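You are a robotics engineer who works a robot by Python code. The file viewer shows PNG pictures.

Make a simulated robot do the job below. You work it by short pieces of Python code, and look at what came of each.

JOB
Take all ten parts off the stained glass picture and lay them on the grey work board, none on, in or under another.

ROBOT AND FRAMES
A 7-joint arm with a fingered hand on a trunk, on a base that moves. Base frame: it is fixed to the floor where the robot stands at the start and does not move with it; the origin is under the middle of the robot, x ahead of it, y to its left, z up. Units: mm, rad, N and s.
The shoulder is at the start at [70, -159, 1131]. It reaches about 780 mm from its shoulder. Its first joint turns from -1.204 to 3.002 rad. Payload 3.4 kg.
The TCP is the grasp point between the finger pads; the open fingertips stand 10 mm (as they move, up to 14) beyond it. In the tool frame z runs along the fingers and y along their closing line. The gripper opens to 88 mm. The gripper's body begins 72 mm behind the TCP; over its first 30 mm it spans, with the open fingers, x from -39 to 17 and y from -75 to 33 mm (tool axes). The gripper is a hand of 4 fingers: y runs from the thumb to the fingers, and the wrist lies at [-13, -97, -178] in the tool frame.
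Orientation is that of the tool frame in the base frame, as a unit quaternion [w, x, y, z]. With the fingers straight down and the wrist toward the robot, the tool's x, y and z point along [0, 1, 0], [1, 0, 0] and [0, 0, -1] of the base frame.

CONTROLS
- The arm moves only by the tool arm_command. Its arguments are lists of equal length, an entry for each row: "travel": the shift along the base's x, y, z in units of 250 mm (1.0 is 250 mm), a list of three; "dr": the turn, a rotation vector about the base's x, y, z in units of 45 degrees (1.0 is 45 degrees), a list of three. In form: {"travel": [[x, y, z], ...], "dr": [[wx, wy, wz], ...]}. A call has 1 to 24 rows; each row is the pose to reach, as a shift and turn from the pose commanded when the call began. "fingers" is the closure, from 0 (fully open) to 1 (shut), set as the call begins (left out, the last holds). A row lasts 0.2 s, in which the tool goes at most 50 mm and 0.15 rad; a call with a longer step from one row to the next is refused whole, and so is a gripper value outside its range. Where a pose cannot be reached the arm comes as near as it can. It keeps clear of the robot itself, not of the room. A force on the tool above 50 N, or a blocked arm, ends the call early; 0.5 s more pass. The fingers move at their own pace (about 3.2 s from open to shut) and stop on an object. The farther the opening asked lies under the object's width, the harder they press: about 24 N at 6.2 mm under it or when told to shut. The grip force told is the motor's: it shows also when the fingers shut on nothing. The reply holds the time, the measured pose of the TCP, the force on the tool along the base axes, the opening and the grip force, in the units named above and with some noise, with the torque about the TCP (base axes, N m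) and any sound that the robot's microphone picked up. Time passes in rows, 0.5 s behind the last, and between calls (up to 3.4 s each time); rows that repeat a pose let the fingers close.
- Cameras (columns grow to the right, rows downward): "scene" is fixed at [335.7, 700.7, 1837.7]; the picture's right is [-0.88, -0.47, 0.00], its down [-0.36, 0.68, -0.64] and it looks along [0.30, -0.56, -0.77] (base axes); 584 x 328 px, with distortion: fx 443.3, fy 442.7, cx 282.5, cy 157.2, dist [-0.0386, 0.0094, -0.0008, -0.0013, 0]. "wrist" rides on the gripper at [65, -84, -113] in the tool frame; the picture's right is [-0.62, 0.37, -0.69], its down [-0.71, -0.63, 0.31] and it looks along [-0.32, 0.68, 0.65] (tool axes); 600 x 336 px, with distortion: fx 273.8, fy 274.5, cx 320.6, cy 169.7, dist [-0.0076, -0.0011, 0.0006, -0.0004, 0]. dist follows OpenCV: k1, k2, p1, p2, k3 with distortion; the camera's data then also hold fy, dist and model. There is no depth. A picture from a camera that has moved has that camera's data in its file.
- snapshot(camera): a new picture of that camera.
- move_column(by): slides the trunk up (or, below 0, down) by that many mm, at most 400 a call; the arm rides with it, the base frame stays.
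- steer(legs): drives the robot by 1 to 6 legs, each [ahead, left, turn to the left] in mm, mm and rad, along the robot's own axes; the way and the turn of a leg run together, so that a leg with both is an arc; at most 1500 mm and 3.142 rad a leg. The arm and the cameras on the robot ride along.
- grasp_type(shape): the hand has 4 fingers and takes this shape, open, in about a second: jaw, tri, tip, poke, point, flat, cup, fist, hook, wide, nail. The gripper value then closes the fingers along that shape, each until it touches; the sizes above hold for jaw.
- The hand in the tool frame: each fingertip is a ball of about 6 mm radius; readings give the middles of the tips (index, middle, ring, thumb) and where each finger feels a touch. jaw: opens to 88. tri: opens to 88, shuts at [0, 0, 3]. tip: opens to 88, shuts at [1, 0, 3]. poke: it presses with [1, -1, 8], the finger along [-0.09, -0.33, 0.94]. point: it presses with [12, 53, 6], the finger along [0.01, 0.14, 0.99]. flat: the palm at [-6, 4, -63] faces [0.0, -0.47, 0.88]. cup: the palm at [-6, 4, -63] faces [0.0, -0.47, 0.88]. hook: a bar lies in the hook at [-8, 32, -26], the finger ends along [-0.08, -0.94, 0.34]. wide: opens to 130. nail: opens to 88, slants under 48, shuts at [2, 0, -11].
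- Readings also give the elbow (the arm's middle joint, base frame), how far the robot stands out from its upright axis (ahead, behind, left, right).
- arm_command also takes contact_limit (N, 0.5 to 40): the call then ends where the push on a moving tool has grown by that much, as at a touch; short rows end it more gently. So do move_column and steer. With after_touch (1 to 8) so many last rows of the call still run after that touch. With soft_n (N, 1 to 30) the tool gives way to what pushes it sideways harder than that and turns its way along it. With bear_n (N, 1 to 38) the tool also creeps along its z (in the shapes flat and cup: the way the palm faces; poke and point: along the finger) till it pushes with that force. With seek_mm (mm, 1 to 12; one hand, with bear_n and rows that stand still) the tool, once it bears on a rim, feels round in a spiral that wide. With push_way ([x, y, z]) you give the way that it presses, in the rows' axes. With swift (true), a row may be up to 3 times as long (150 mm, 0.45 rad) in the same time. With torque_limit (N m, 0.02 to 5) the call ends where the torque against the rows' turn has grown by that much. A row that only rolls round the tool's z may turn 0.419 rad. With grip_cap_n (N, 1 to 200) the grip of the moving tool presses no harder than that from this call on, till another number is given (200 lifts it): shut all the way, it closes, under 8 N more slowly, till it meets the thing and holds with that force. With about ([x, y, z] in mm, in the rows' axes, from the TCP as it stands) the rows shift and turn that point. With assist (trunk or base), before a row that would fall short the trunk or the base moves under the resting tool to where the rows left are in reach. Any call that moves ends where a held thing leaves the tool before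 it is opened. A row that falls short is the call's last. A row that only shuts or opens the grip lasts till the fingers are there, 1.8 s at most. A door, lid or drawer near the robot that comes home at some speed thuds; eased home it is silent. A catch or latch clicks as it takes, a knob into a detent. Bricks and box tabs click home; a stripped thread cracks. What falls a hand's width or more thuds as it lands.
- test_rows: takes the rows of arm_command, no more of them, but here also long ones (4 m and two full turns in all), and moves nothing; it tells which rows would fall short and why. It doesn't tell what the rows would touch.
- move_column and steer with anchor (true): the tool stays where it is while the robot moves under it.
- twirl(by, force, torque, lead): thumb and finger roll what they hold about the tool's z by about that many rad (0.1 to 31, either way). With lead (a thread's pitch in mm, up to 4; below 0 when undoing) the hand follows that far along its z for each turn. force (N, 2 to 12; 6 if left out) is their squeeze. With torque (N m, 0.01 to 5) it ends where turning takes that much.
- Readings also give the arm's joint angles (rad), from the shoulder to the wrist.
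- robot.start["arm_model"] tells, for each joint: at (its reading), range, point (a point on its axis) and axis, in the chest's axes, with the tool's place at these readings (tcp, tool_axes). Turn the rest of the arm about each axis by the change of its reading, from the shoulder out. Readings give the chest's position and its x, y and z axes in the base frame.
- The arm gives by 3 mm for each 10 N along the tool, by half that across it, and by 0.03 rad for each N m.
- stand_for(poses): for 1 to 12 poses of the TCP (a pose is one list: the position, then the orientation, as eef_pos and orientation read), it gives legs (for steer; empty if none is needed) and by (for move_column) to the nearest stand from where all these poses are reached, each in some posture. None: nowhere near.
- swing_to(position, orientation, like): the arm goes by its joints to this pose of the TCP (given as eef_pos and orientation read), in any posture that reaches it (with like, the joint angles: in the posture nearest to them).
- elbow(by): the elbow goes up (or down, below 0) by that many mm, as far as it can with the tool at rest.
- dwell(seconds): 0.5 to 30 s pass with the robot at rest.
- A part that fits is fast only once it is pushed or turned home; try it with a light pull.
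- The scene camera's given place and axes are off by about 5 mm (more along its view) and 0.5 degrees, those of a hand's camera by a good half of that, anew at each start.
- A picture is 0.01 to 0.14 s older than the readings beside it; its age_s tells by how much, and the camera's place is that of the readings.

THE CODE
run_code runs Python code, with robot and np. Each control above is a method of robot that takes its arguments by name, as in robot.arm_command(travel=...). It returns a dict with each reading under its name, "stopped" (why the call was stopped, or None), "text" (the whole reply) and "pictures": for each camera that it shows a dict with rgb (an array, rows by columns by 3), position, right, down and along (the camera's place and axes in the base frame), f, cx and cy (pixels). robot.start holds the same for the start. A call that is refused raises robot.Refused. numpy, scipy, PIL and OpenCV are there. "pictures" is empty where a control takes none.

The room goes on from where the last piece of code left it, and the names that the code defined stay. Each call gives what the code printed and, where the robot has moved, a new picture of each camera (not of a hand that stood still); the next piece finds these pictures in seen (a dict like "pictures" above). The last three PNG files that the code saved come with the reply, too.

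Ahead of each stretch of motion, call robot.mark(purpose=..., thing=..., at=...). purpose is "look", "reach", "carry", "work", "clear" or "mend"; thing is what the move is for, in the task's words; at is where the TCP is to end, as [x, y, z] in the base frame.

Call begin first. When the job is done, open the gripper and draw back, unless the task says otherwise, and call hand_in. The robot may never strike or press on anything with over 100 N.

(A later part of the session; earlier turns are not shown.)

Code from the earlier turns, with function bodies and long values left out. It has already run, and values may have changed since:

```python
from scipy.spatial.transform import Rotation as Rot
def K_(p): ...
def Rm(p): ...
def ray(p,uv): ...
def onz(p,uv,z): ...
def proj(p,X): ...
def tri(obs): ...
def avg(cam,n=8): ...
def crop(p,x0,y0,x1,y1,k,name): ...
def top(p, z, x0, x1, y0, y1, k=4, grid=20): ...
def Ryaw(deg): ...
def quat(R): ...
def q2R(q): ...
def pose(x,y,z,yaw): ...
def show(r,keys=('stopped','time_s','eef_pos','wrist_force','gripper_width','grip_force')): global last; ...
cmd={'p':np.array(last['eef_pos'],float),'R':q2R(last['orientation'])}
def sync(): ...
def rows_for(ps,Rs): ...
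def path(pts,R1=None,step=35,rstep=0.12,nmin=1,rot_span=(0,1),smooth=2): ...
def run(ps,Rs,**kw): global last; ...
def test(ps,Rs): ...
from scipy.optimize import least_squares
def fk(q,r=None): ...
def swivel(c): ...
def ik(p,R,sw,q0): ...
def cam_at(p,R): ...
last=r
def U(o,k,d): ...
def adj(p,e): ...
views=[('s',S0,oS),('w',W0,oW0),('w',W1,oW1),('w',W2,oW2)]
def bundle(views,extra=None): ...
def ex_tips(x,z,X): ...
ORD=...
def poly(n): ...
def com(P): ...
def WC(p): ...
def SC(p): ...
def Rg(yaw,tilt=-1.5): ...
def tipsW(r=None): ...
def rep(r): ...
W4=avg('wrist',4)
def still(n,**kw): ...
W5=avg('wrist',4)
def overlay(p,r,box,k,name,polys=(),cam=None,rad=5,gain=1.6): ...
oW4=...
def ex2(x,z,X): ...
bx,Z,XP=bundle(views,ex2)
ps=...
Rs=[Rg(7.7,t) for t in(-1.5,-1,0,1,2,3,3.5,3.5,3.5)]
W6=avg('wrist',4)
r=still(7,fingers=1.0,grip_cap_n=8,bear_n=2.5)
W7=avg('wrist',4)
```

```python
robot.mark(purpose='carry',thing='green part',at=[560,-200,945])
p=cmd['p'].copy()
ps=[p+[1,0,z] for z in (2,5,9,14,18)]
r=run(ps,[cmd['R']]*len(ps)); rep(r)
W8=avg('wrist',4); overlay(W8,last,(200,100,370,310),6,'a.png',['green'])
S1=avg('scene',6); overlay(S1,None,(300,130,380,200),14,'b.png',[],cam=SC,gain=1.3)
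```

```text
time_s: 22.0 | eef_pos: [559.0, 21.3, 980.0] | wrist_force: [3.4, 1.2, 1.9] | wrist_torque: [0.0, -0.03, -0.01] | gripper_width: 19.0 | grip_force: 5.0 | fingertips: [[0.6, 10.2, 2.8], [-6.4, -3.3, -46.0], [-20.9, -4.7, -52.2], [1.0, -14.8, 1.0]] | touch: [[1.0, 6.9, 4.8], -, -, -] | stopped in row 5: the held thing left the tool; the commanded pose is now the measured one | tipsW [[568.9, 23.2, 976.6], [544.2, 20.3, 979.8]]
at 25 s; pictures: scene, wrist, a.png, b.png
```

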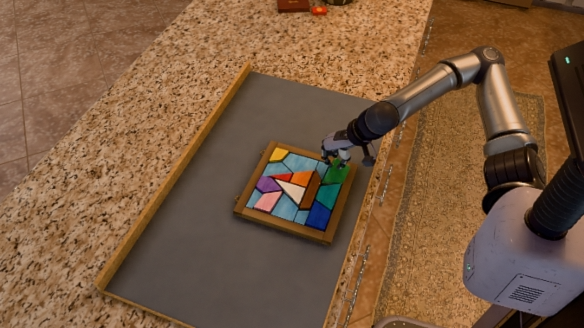

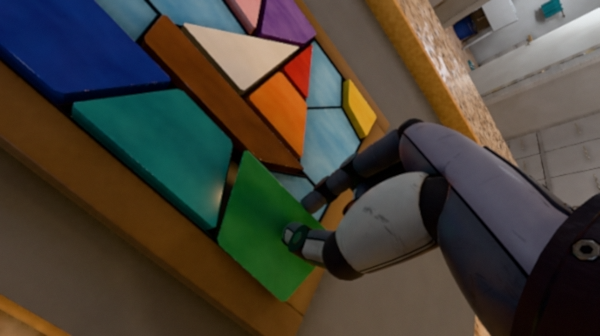

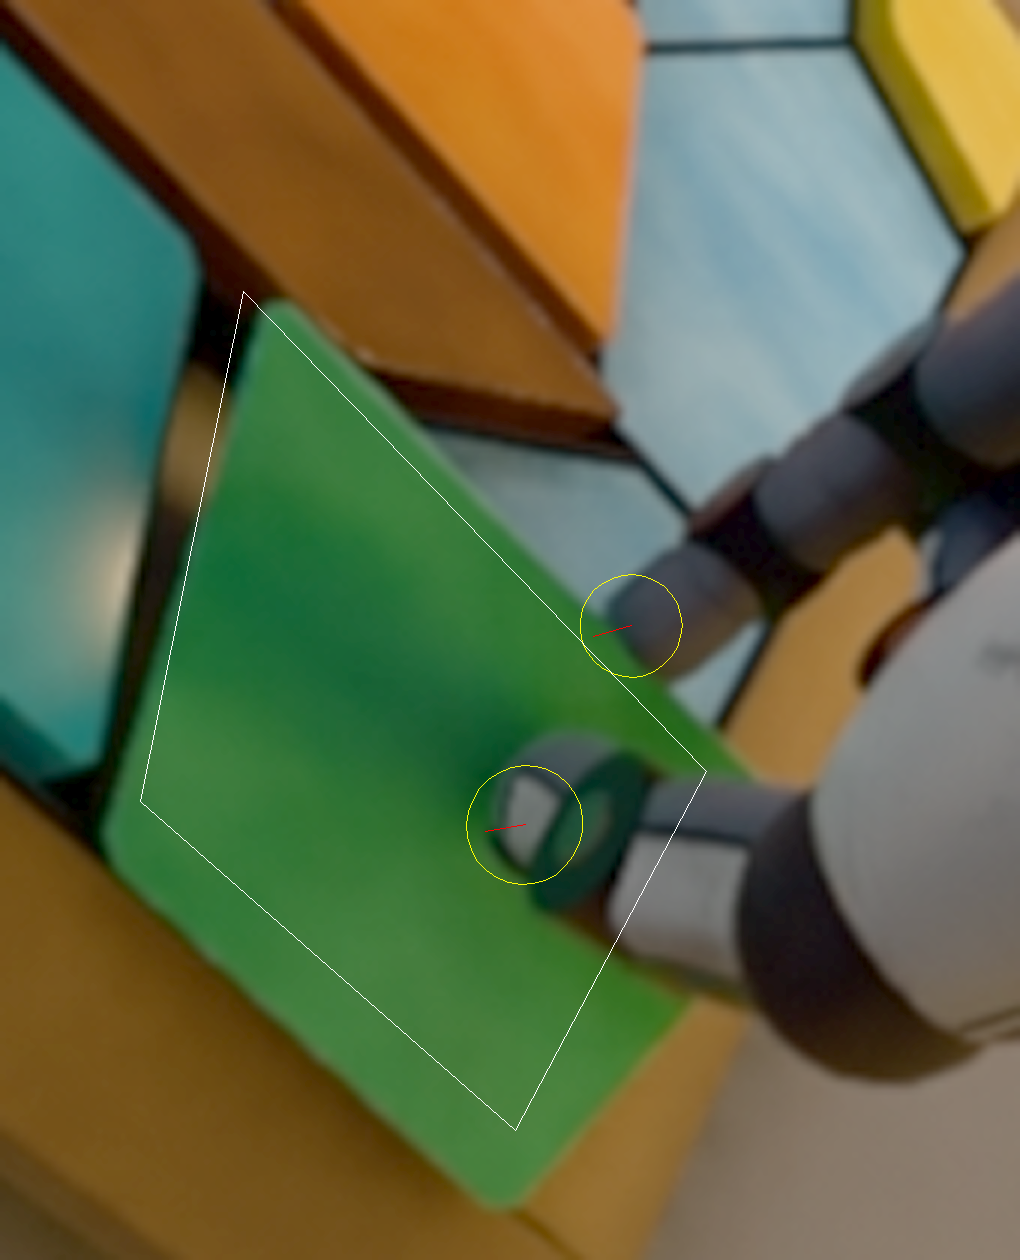

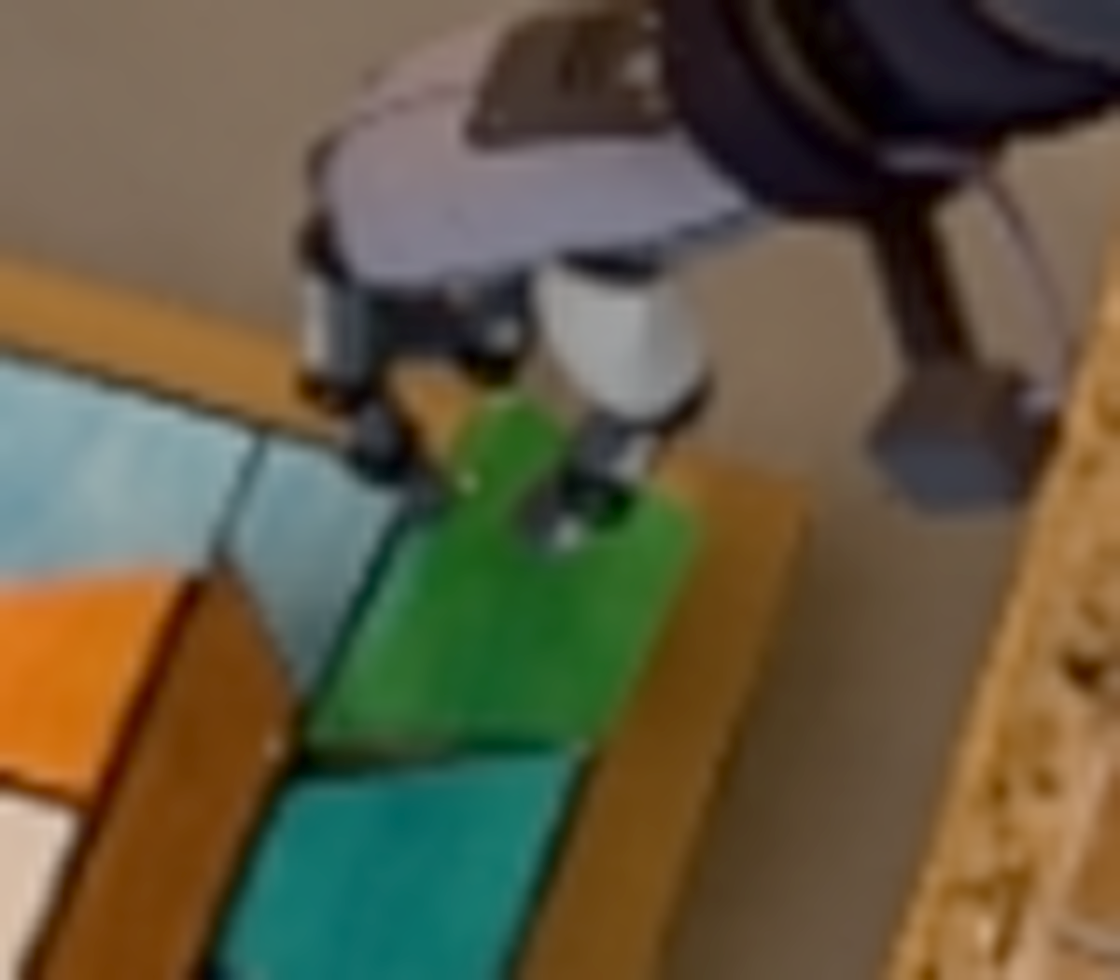

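```python
robot.mark(purpose='mend',thing='green part',at=[557,20,972])
ps=[[560,21.3,975],[561,21.3,969],[560,21,966.5],[559,21,966],[558,20.5,966],[557,20,966],[557,20,968],[556,20,971],[556,20,972]]
Rs=[Rg(7.7,t) for t in(3.5,4,5,5,5,5,3.5,2,1)]
r=run(ps,Rs,fingers=0.3); rep(r)
r=robot.grasp_type(shape='nail'); last=r; rep(r)
r=still(1,fingers=0.40); rep(r)
W8=avg('wrist',4); overlay(W8,last,(200,100,370,310),6,'a.png',['green'])
S1=avg('scene',6); overlay(S1,None,(300,130,380,200),14,'b.png',[],cam=SC,gain=1.3)
```

```text
time_s: 28.2 | eef_pos: [554.6, 19.2, 972.6] | wrist_force: [-0.1, 0.0, 1.0] | wrist_torque: [0.01, -0.01, -0.01] | gripper_width: 59.3 | grip_force: 0.0 | fingertips: [[-0.5, 37.0, 3.3], [-6.9, -3.5, -38.9], [-21.7, -6.2, -46.9], [-0.9, -37.2, 1.3]] | tipsW [[591.3, 23.6, 968.6], [517.8, 13.4, 972.0]]
time_s: 29.1 | eef_pos: [554.5, 19.2, 972.7] | wrist_force: [-0.2, 0.0, -0.3] | wrist_torque: [-0.03, 0.03, 0.01] | gripper_width: 83.5 | grip_force: 0.1 | fingertips: [[-0.5, 48.7, 1.9], [-6.9, -3.5, -38.9], [-21.7, -6.2, -46.9], [-0.2, -49.7, 1.1]] | tipsW [[602.8, 25.1, 969.9], [505.2, 12.5, 972.5]]
time_s: 30.7 | eef_pos: [554.5, 19.1, 972.7] | wrist_force: [-0.2, -0.4, -0.6] | mean force: [-0.01, -0.16, 0.04] | wrist_torque: [-0.01, 0.01, 0.0] | gripper_width: 53.6 | grip_force: 0.1 | fingertips: [[-0.3, 30.4, -7.5], [-7.7, -3.0, -38.8], [-20.8, -5.9, -44.9], [0.2, -33.4, -7.8]] | tipsW [[584.8, 22.8, 979.6], [521.5, 14.9, 981.1]]
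at 31 s; pictures: scene, wrist, a.png, b.png
```

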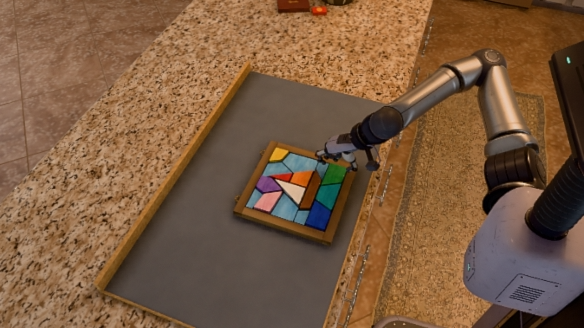

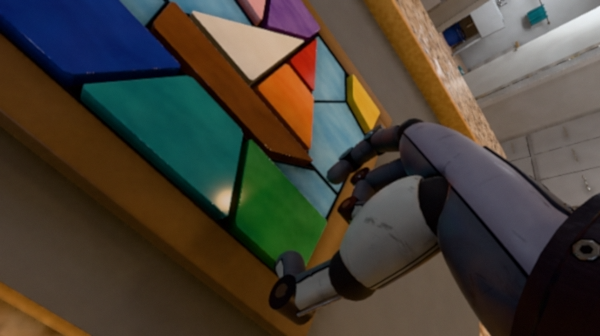

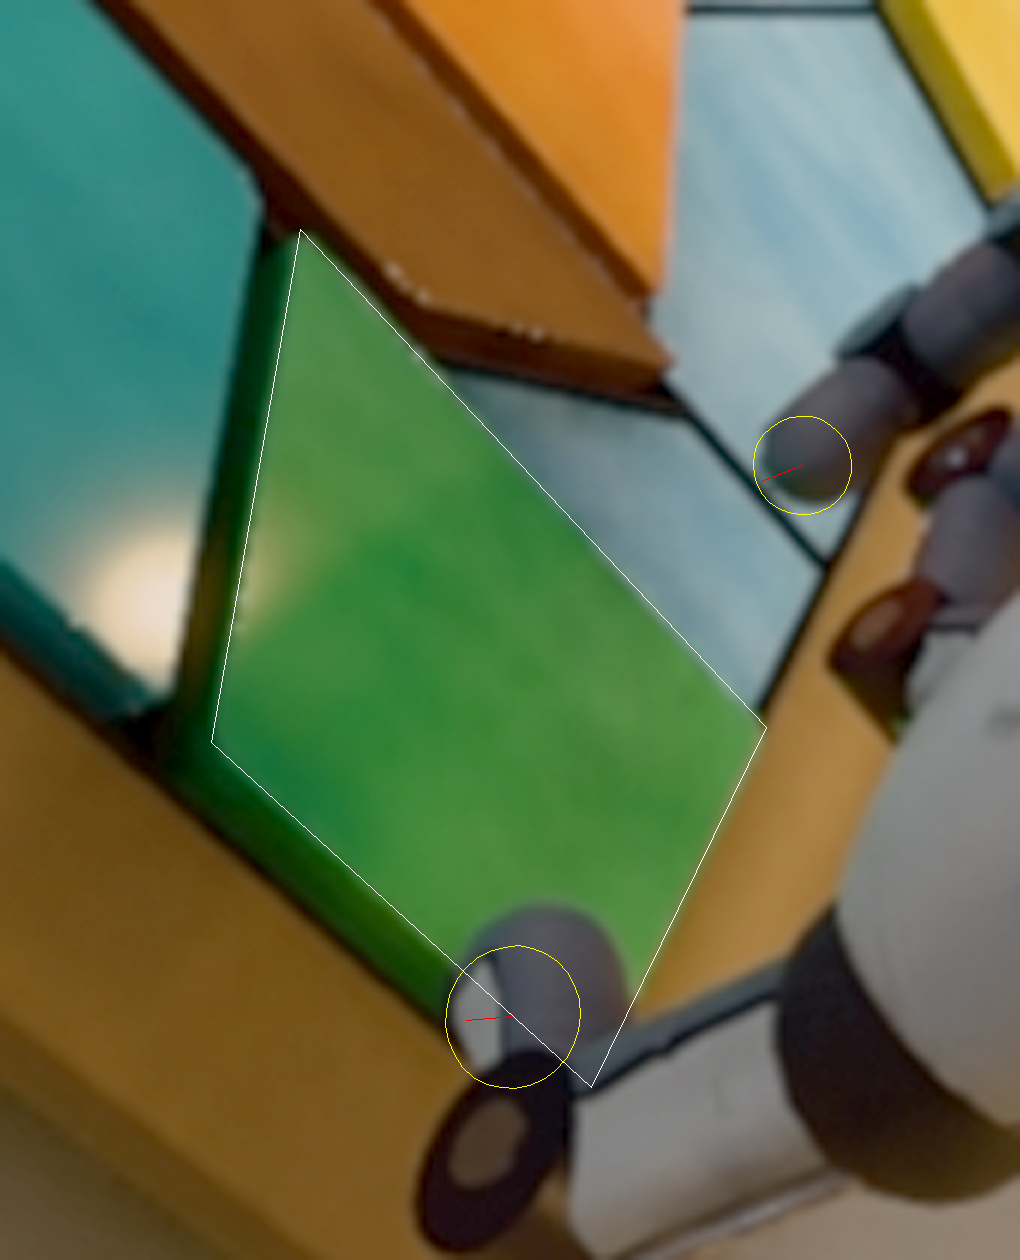

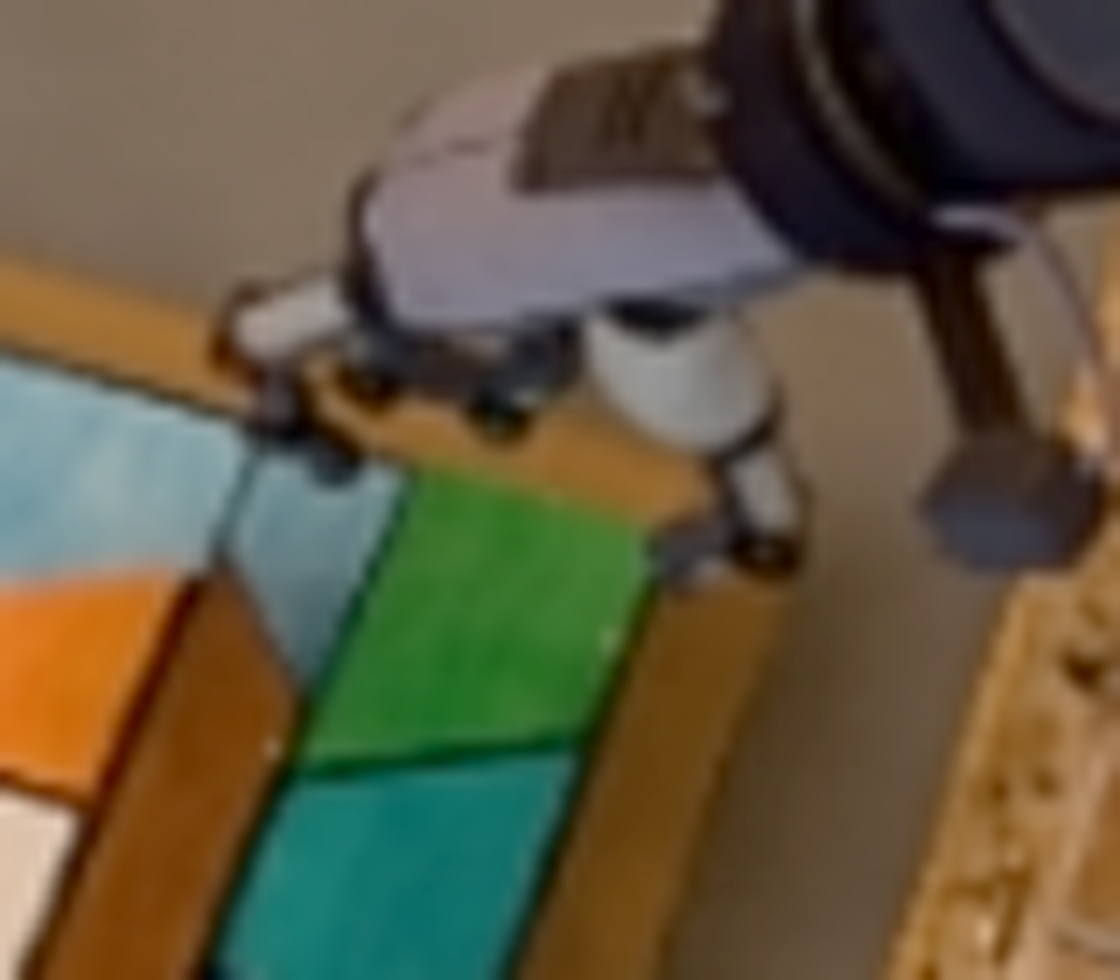

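```python
robot.mark(purpose='reach',thing='green part',at=[557,21,946])
R=Rg(7.7,1.8)
ps=[[557,21,z] for z in (968,963,958.5,955,952.5,950.5,949,947.5,946,944.5,943,941.5,940)]
r=run(ps,[R]*len(ps),contact_limit=2.5); rep(r)
W8=avg('wrist',4); overlay(W8,last,(230,130,370,320),6,'a.png',['green'])
S1=avg('scene',6); overlay(S1,None,(300,130,380,200),14,'b.png',[],cam=SC,gain=1.3)
```

```text
time_s: 33.3 | eef_pos: [556.0, 19.9, 948.5] | wrist_force: [0.1, 0.7, 1.0] | wrist_torque: [0.0, -0.02, 0.04] | gripper_width: 51.5 | grip_force: 0.1 | fingertips: [[0.4, 32.4, -7.1], [-7.7, -3.0, -38.8], [-20.8, -5.9, -44.9], [0.0, -33.6, -8.6]] | touch: [[1.8, 31.3, -0.3], -, -, [-3.3, -30.9, -0.7]] | stopped in row 10: the force on the tool changed by as much as was asked; the commanded pose now lies on the row's line, as far along as the tool got | tipsW [[588.3, 24.6, 954.5], [523.0, 15.5, 958.2]]
at 33 s; pictures: scene, wrist, a.png, b.png
```

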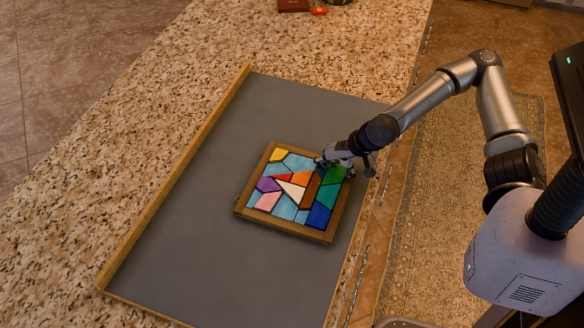

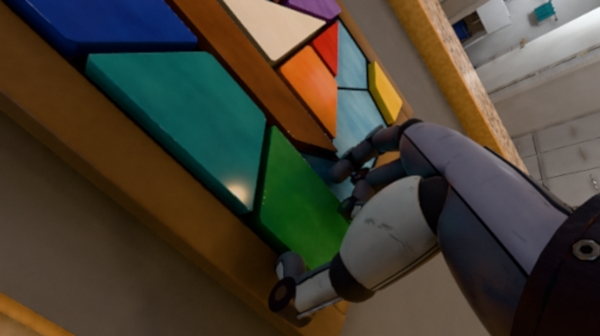

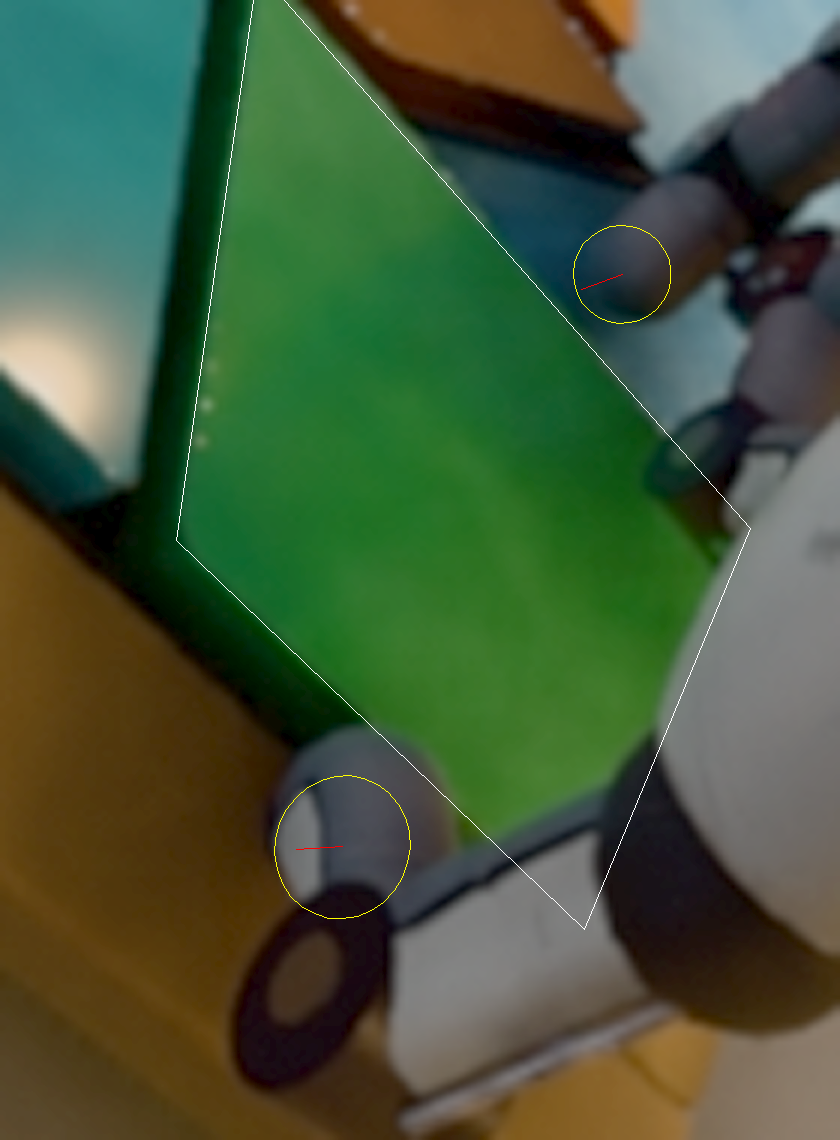

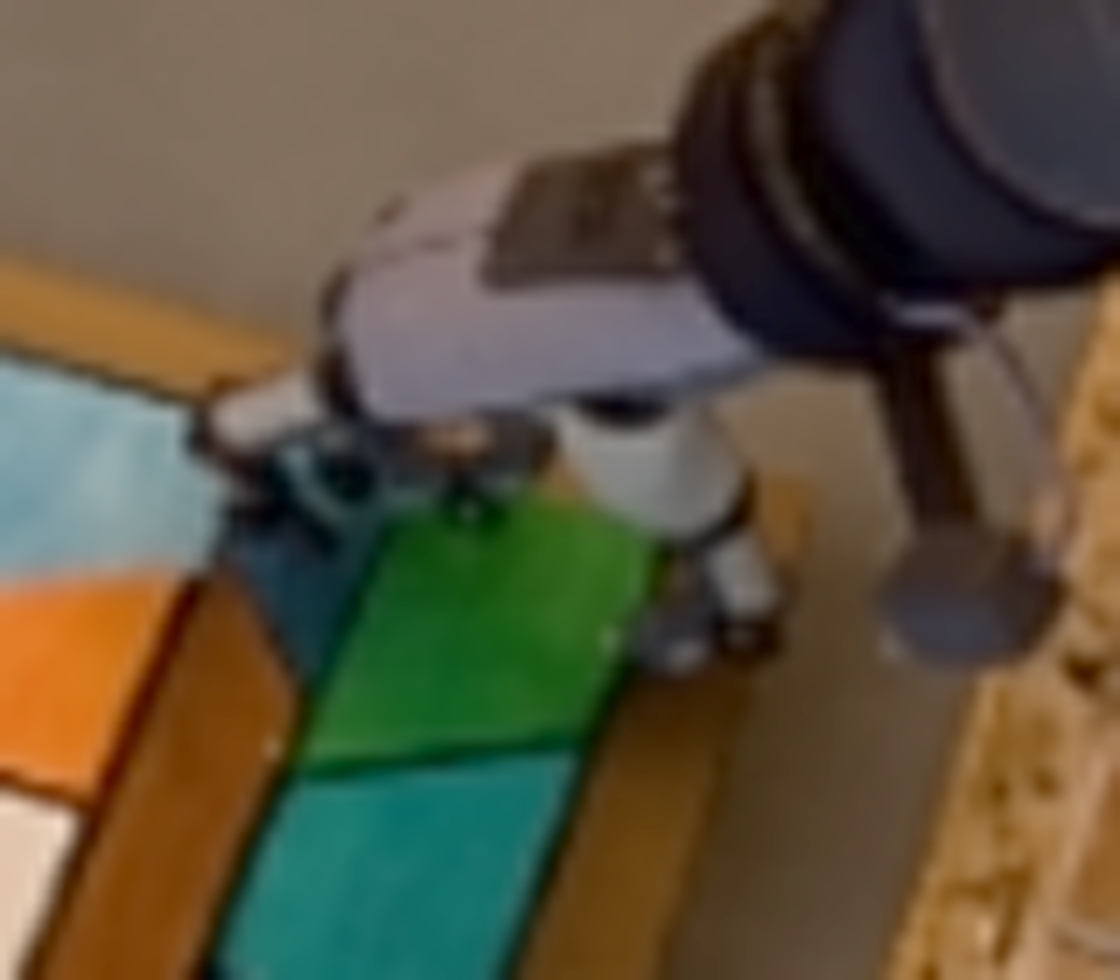

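```python
cmd['p']=np.array([557,21,948.3]); cmd['R']=R
p=cmd['p'].copy()
ps=[p+[0,0,z] for z in (-0.7,-1.2,-1.5,-1.5,-1.5,-1.5)]
r=run(ps,[R]*len(ps),fingers=1.0,grip_cap_n=6); rep(r)
W8=avg('wrist',4); overlay(W8,last,(230,130,370,320),6,'a.png',['green'])
```

```text
time_s: 35.4 | eef_pos: [555.3, 20.9, 948.0] | wrist_force: [-2.3, -0.7, 3.4] | mean force: [-1.99, -0.96, 3.0] | wrist_torque: [0.01, 0.02, 0.0] | gripper_width: 38.8 | grip_force: 4.9 | fingertips: [[0.6, 24.3, -10.8], [-7.5, -3.0, -47.4], [-21.3, -4.2, -53.0], [0.3, -28.1, -10.4]] | touch: [[0.8, 21.6, -8.9], -, -, [-0.5, -25.0, -6.0]] | tipsW [[579.7, 24.7, 958.0], [527.8, 17.6, 959.4]]
at 35 s; pictures: scene, wrist, a.png
```

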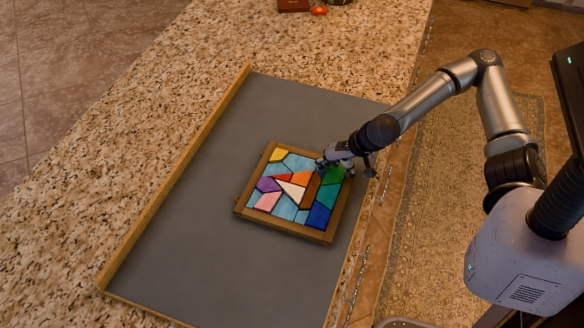

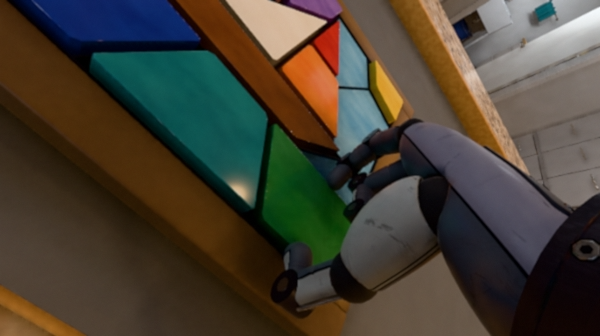

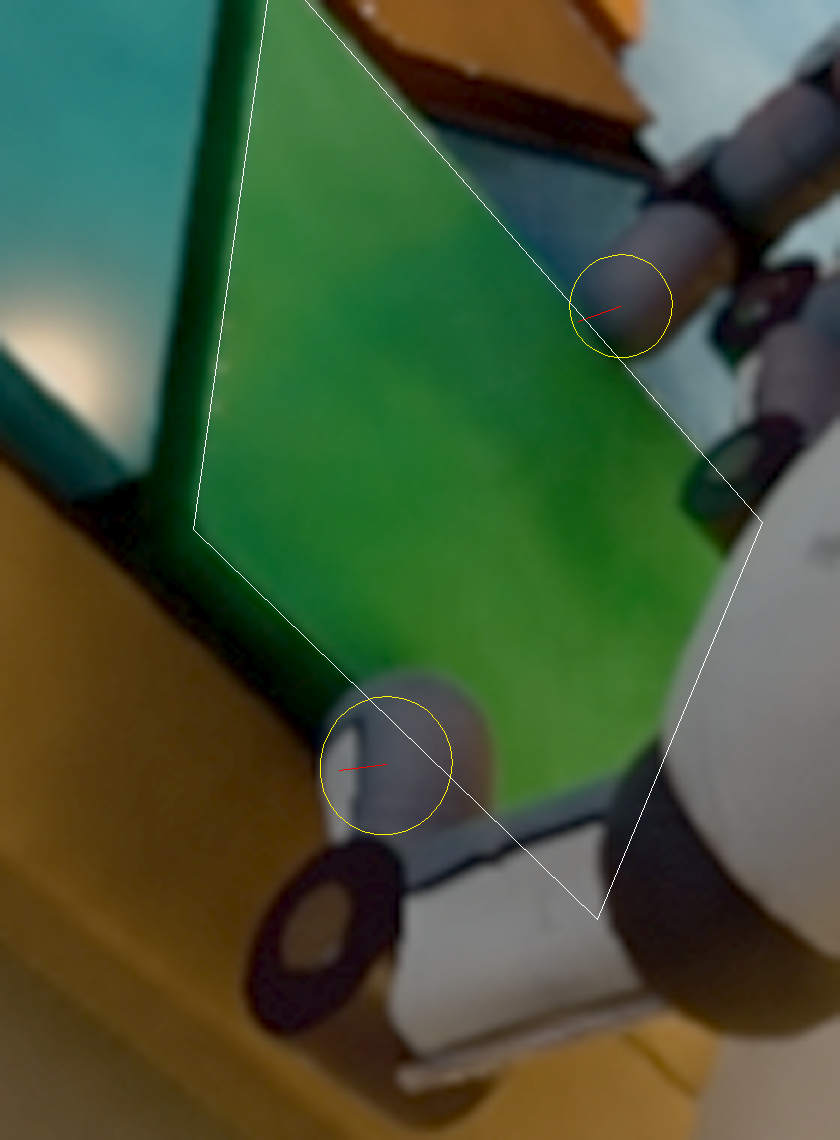

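```python
robot.mark(purpose='carry',thing='green part',at=[560,-200,935])
p=cmd['p'].copy()
ps=[p+[-0.5,0,z] for z in (2,5,8)]
r=run(ps,[R]*len(ps)); rep(r)
W8=avg('wrist',4); overlay(W8,last,(230,100,370,320),5,'a.png',['green'])
```

```text
time_s: 36.6 | eef_pos: [555.4, 20.2, 953.6] | wrist_force: [-0.4, -0.6, -0.6] | wrist_torque: [0.0, -0.05, 0.0] | gripper_width: 38.8 | grip_force: 5.5 | fingertips: [[0.6, 24.3, -10.8], [-7.3, -2.2, -48.9], [-20.0, -4.0, -54.5], [0.9, -27.4, -10.4]] | touch: [[-3.1, 20.5, -6.3], -, -, [-1.3, -24.0, -4.2]] | tipsW [[579.8, 24.0, 963.6], [528.5, 17.6, 964.9]]
at 37 s; pictures: scene, wrist, a.png
```

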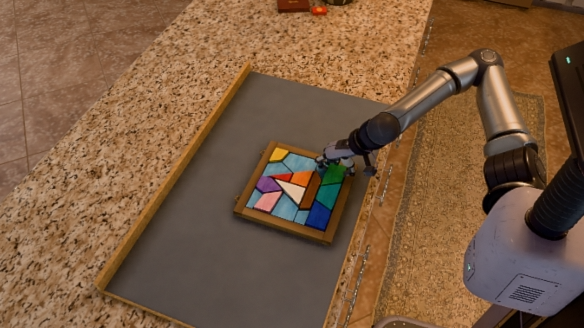

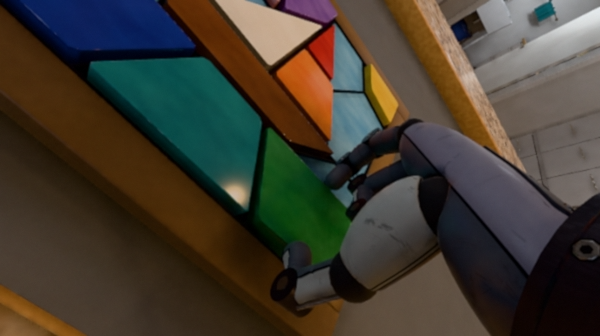

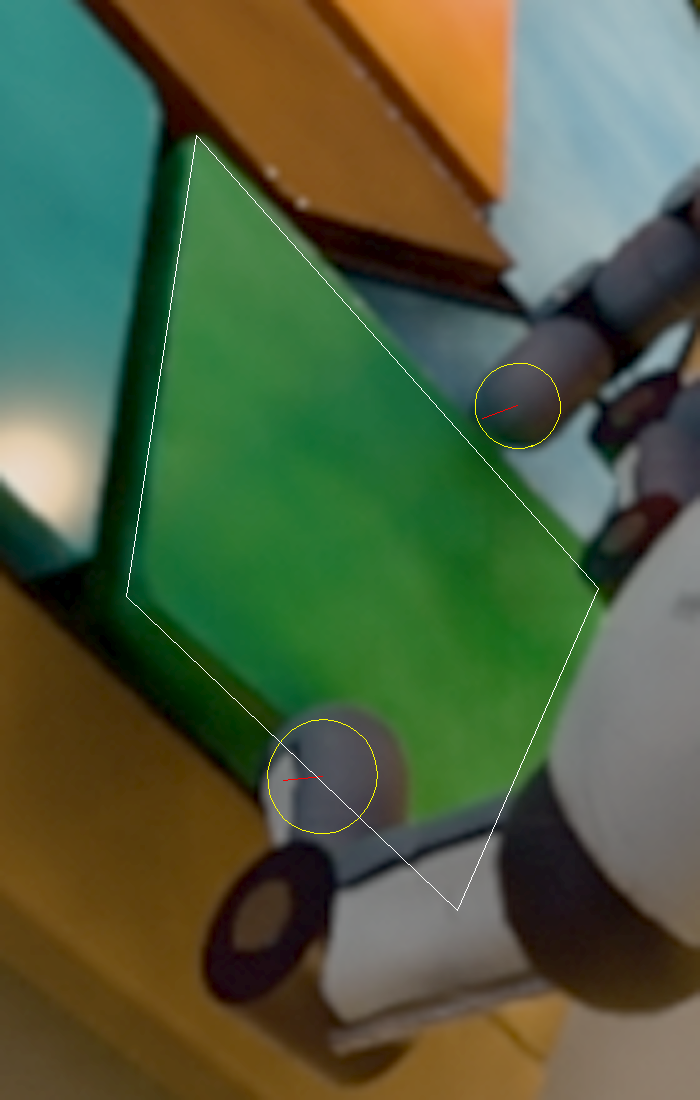

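```python
p=cmd['p'].copy()
ps=[p+[0,0,z] for z in (5,12,19,25)]
r=run(ps,[R]*len(ps)); rep(r)
W8=avg('wrist',4); overlay(W8,last,(200,100,370,320),5,'a.png',['green'])
S1=avg('scene',6); overlay(S1,None,(300,130,380,200),14,'b.png',[],cam=SC,gain=1.3)
```

```text
time_s: 37.8 | eef_pos: [555.1, 19.4, 979.1] | wrist_force: [-0.2, 0.2, -0.3] | wrist_torque: [-0.05, -0.01, -0.03] | gripper_width: 27.4 | grip_force: 0.1 | fingertips: [[1.9, 16.8, -11.3], [-6.7, -3.1, -45.7], [-21.1, -3.9, -51.8], [0.1, -21.8, -11.7]] | stopped in row 4: the held thing left the tool; the commanded pose is now the measured one | tipsW [[571.9, 23.5, 989.8], [533.9, 16.7, 991.5]]
at 39 s; pictures: scene, wrist, a.png, b.png
```

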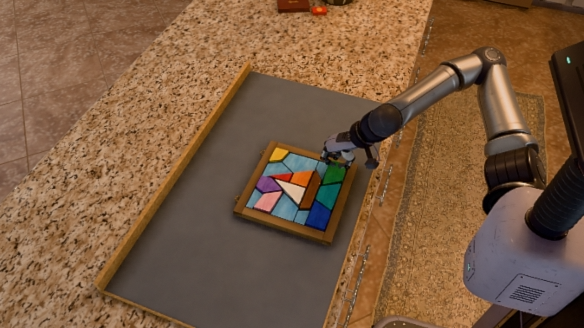

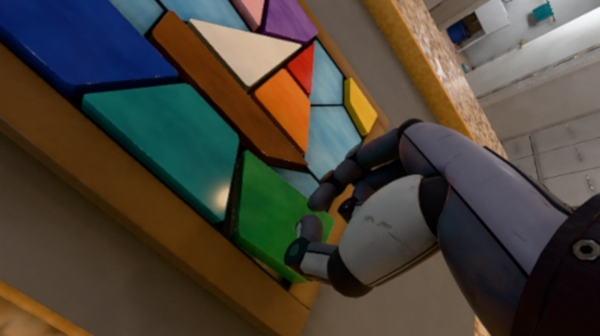

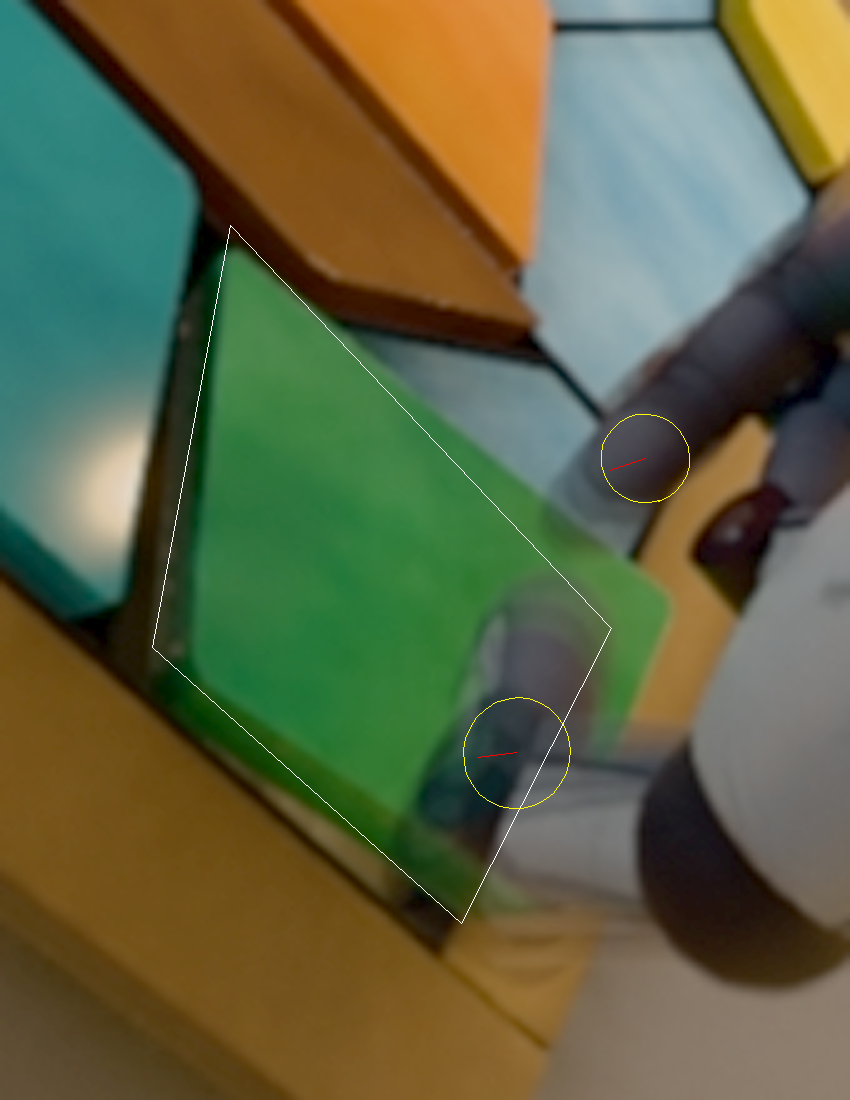

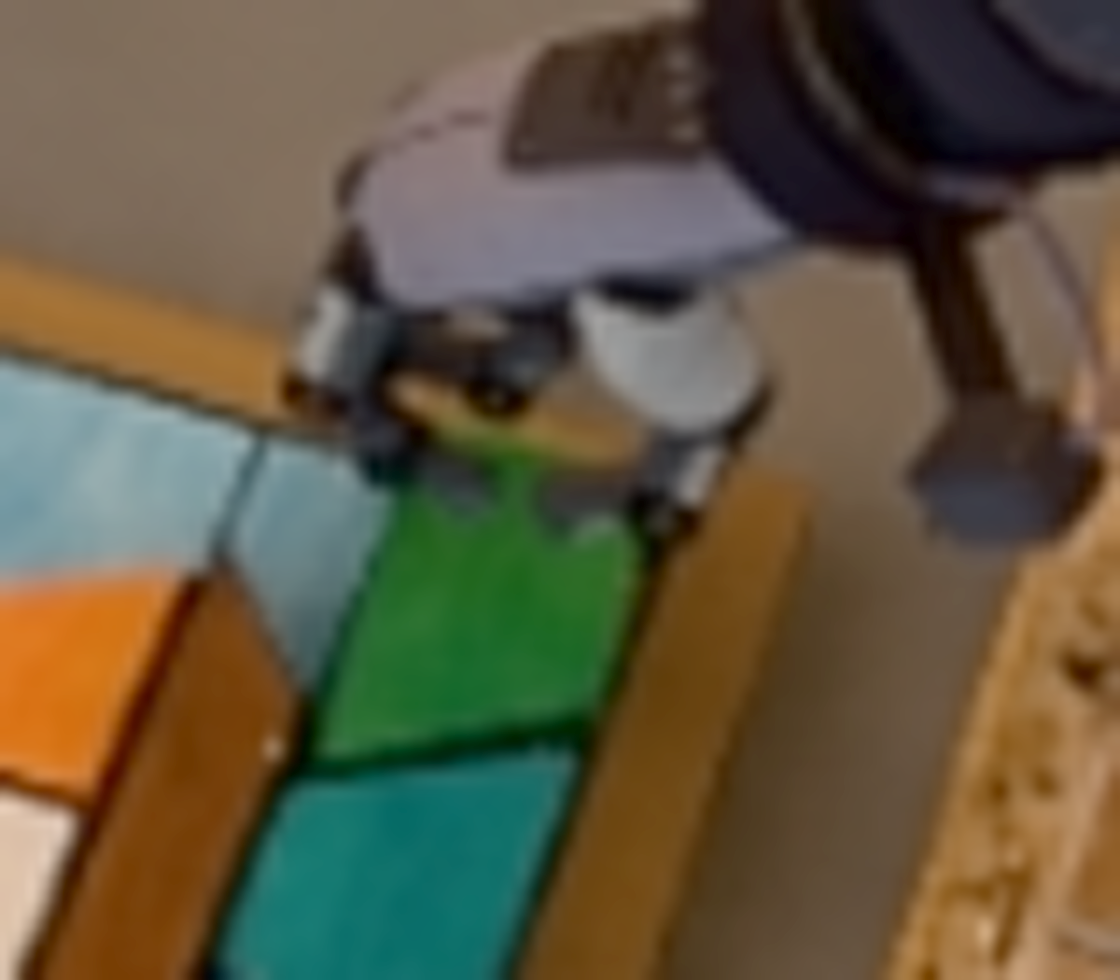

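```python
for i in range(8): robot.snapshot(camera='scene')
W9=avg('wrist',10); overlay(W9,None,(200,130,370,320),6,'a.png',[],gain=2.0)
S2=avg('scene',10); overlay(S2,None,(300,130,380,200),14,'b.png',[],cam=SC,gain=1.5)
```

```text
at 39 s; pictures: a.png, b.png
```

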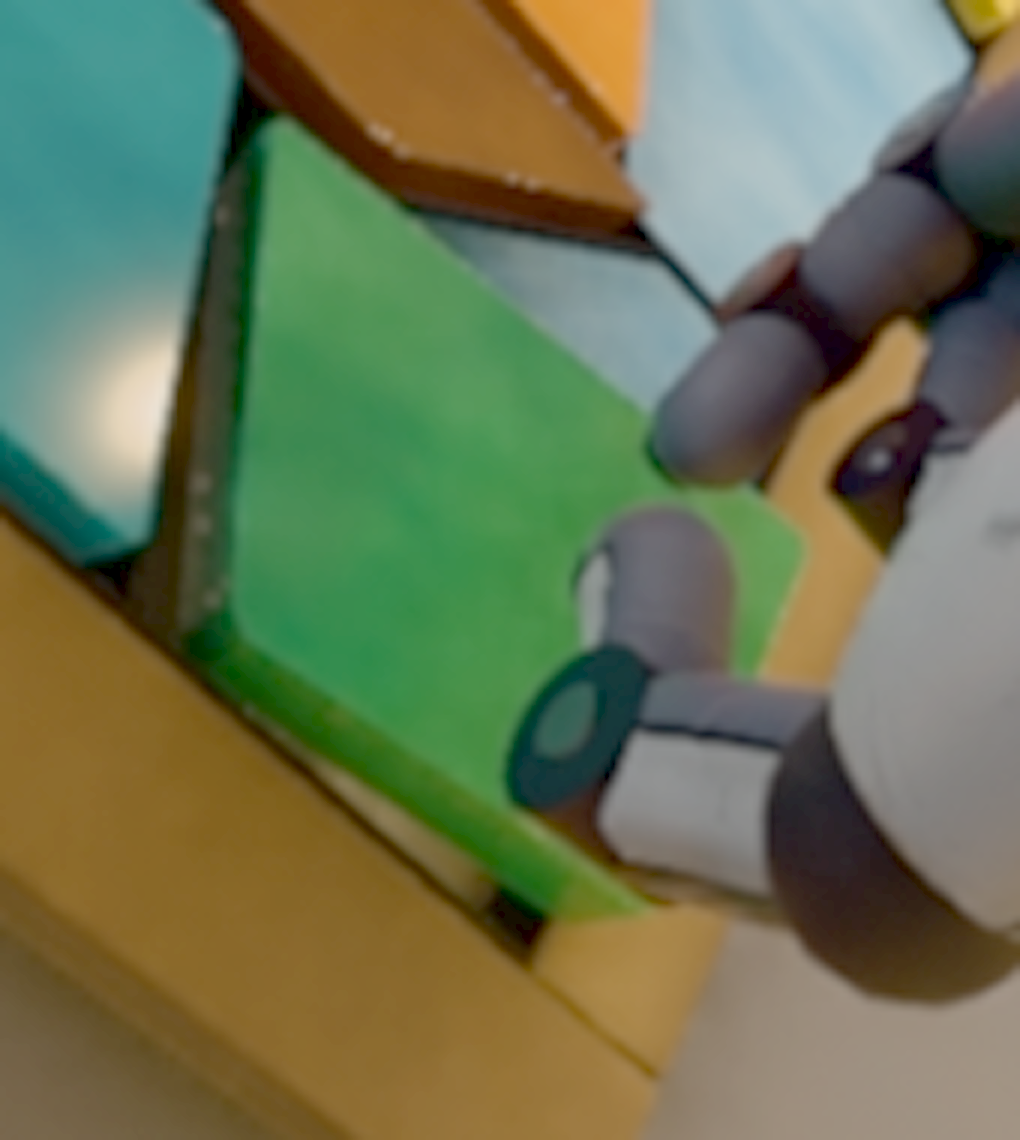

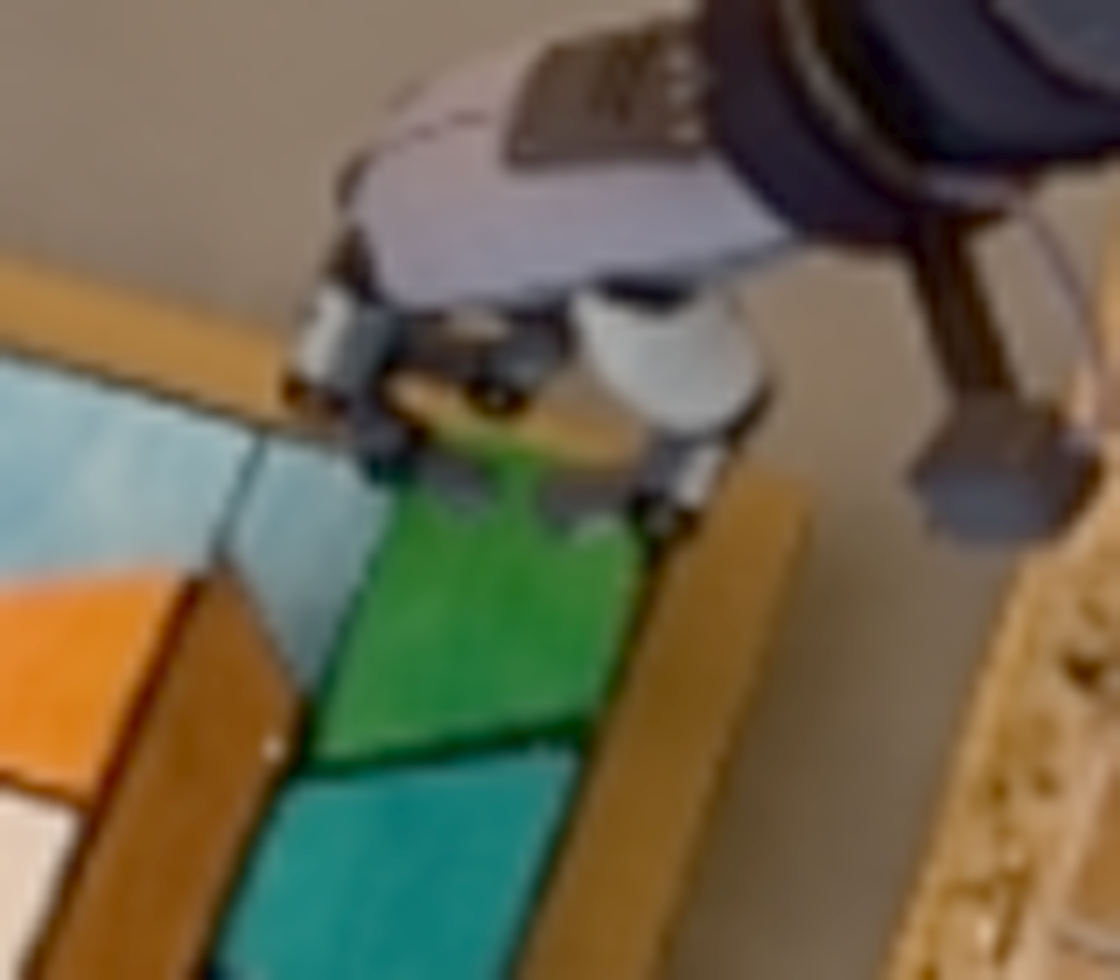

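```python
oW9=U([200,130],6,{'teal.TR':(243,42),'teal.BR':(150,548),'brown.BR':(398,150),'brown.TR':(648,205),'orange.BR':(633,150),'f.sBR':(657,1078)})
c9=WC(W9)
print({n:(proj(c9,XP[n])[0]-v).round(1) for n,v in oW9.items()})
g0=poly('green'); gc=np.r_[com(g0)[0],Z['green']]
T9=lambda x,y:np.array([x,y])/6-.5+[200,130]
def gp(x,P): return (P-gc)@Rot.from_rotvec(x[3:6]).as_matrix().T+gc+x[:3]
def f(x):
    t=gp(x,g0); b=gp(x,g0-[0,0,x[6]])
    u=proj(c9,t); v=proj(c9,b); s=proj(SC(S2),t)
    d=u[3]-u[0]; d/=np.linalg.norm(d); e=T9(640,905)-u[0]
    return np.r_[u[0]-T9(232,622),u[1]-T9(275,105),u[2]-T9(812,535),v[0]-T9(185,658),v[3]-T9(545,925),d[0]*e[1]-d[1]*e[0],2*(s[1]-(np.array([312,770])/14-.5+[300,130])),2*(s[0]-(np.array([600,715])/14-.5+[300,130])),(b[2,2]-948.5),(b[3,2]-948.5)]
s_=least_squares(f,np.r_[np.zeros(6),12.]); print(s_.x[:3],np.degrees(s_.x[3:6]),s_.x[6],s_.fun)
G1=gp(s_.x,g0); print(G1,gp(s_.x,g0-[0,0,s_.x[6]]),gp(s_.x,gc-[0,0,s_.x[6]/2]))
overlay(W9,None,(200,130,370,320),6,'a.png',[G1,gp(s_.x,g0-[0,0,s_.x[6]]),'teal'],gain=2.0)
```

```text
{'teal.TR': array([-0.6,  0.8]), 'teal.BR': array([-1.8,  2. ]), 'brown.BR': array([-1.6,  0.7]), 'brown.TR': array([1.9, 1.9]), 'orange.BR': array([1. , 0.7]), 'f.sBR': array([0.7, 0.9])}
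[ 1.44 -1.8   5.71] [-7.22 -2.49  4.06] 16.678132241802782 [-0.33 -0.15  0.12  0.27 -0.49  0.46 -2.97 -0.83  3.2  -0.15 -0.32  0.27 -1.3  -0.82 -1.53 -0.06 -1.09]
[[530.92  36.05 957.34]
 [570.3   69.31 955.07]
 [585.22  -4.05 964.97]
 [540.7  -12.93 963.94]] [[531.72  33.98 940.81]
 [571.1   67.24 938.54]
 [586.02  -6.12 948.44]
 [541.5  -14.99 947.41]] [558.59  21.74 952.05]
at 39 s; pictures: a.png
```

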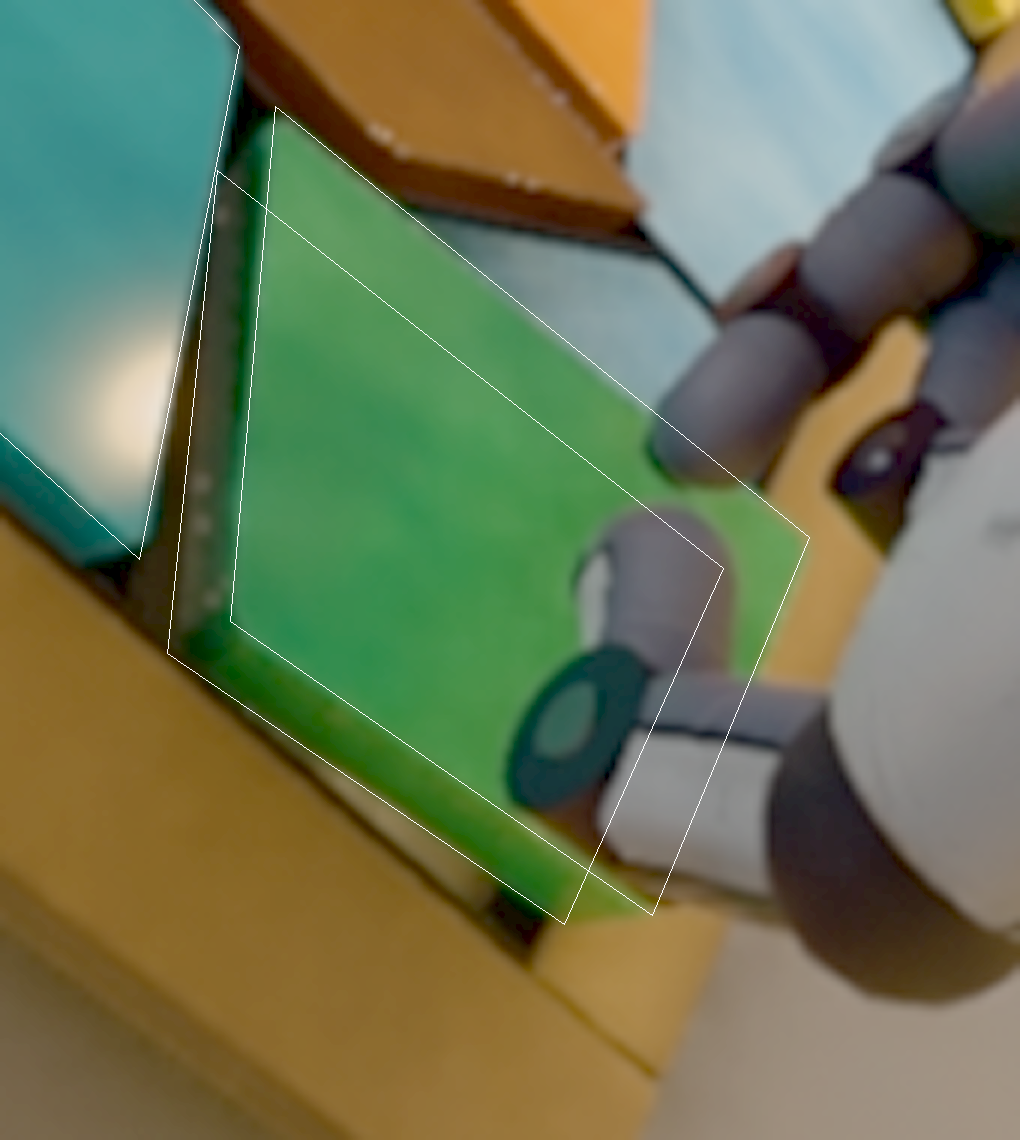

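```python
robot.mark(purpose='mend',thing='green part',at=[559,20,959])
r=robot.grasp_type(shape='tri'); last=r; rep(r)
def tipsW(r=None):
    r=r or last
    return (np.array(r['fingertips'])@q2R(r['orientation']).T+r['eef_pos'])[[0,1,3] if r['shape'] in('tri','jaw','wide') else [0,3]]
sync()
R=Rg(11,2.8)
r=run(*path([[559,20,974]],R,nmin=4),fingers=0.35); rep(r)
W8=avg('wrist',4); overlay(W8,last,(200,130,370,320),6,'a.png',[G1])
```

```text
time_s: 39.6 | eef_pos: [555.0, 19.5, 979.1] | wrist_force: [0.2, -0.1, 1.0] | wrist_torque: [-0.02, 0.05, 0.02] | gripper_width: 79.8 | grip_force: 0.0 | fingertips: [[5.9, 47.1, 2.5], [-9.2, 41.8, 4.9], [-21.5, -5.8, -46.2], [0.7, -48.0, 2.1]] | tipsW [[600.8, 31.6, 974.9], [507.3, 13.8, 978.7]]
time_s: 41.3 | eef_pos: [560.6, 20.9, 972.9] | wrist_force: [-0.3, 1.0, 0.5] | wrist_torque: [0.0, -0.01, -0.02] | gripper_width: 56.8 | grip_force: 0.1 | fingertips: [[7.3, 34.2, 3.5], [-7.0, 34.1, 3.9], [-21.5, -5.8, -46.2], [0.0, -34.6, 2.4]] | tipsW [[592.6, 34.6, 967.8], [595.2, 20.6, 967.4], [526.6, 14.2, 972.1]]
at 41 s; pictures: scene, wrist, a.png
```

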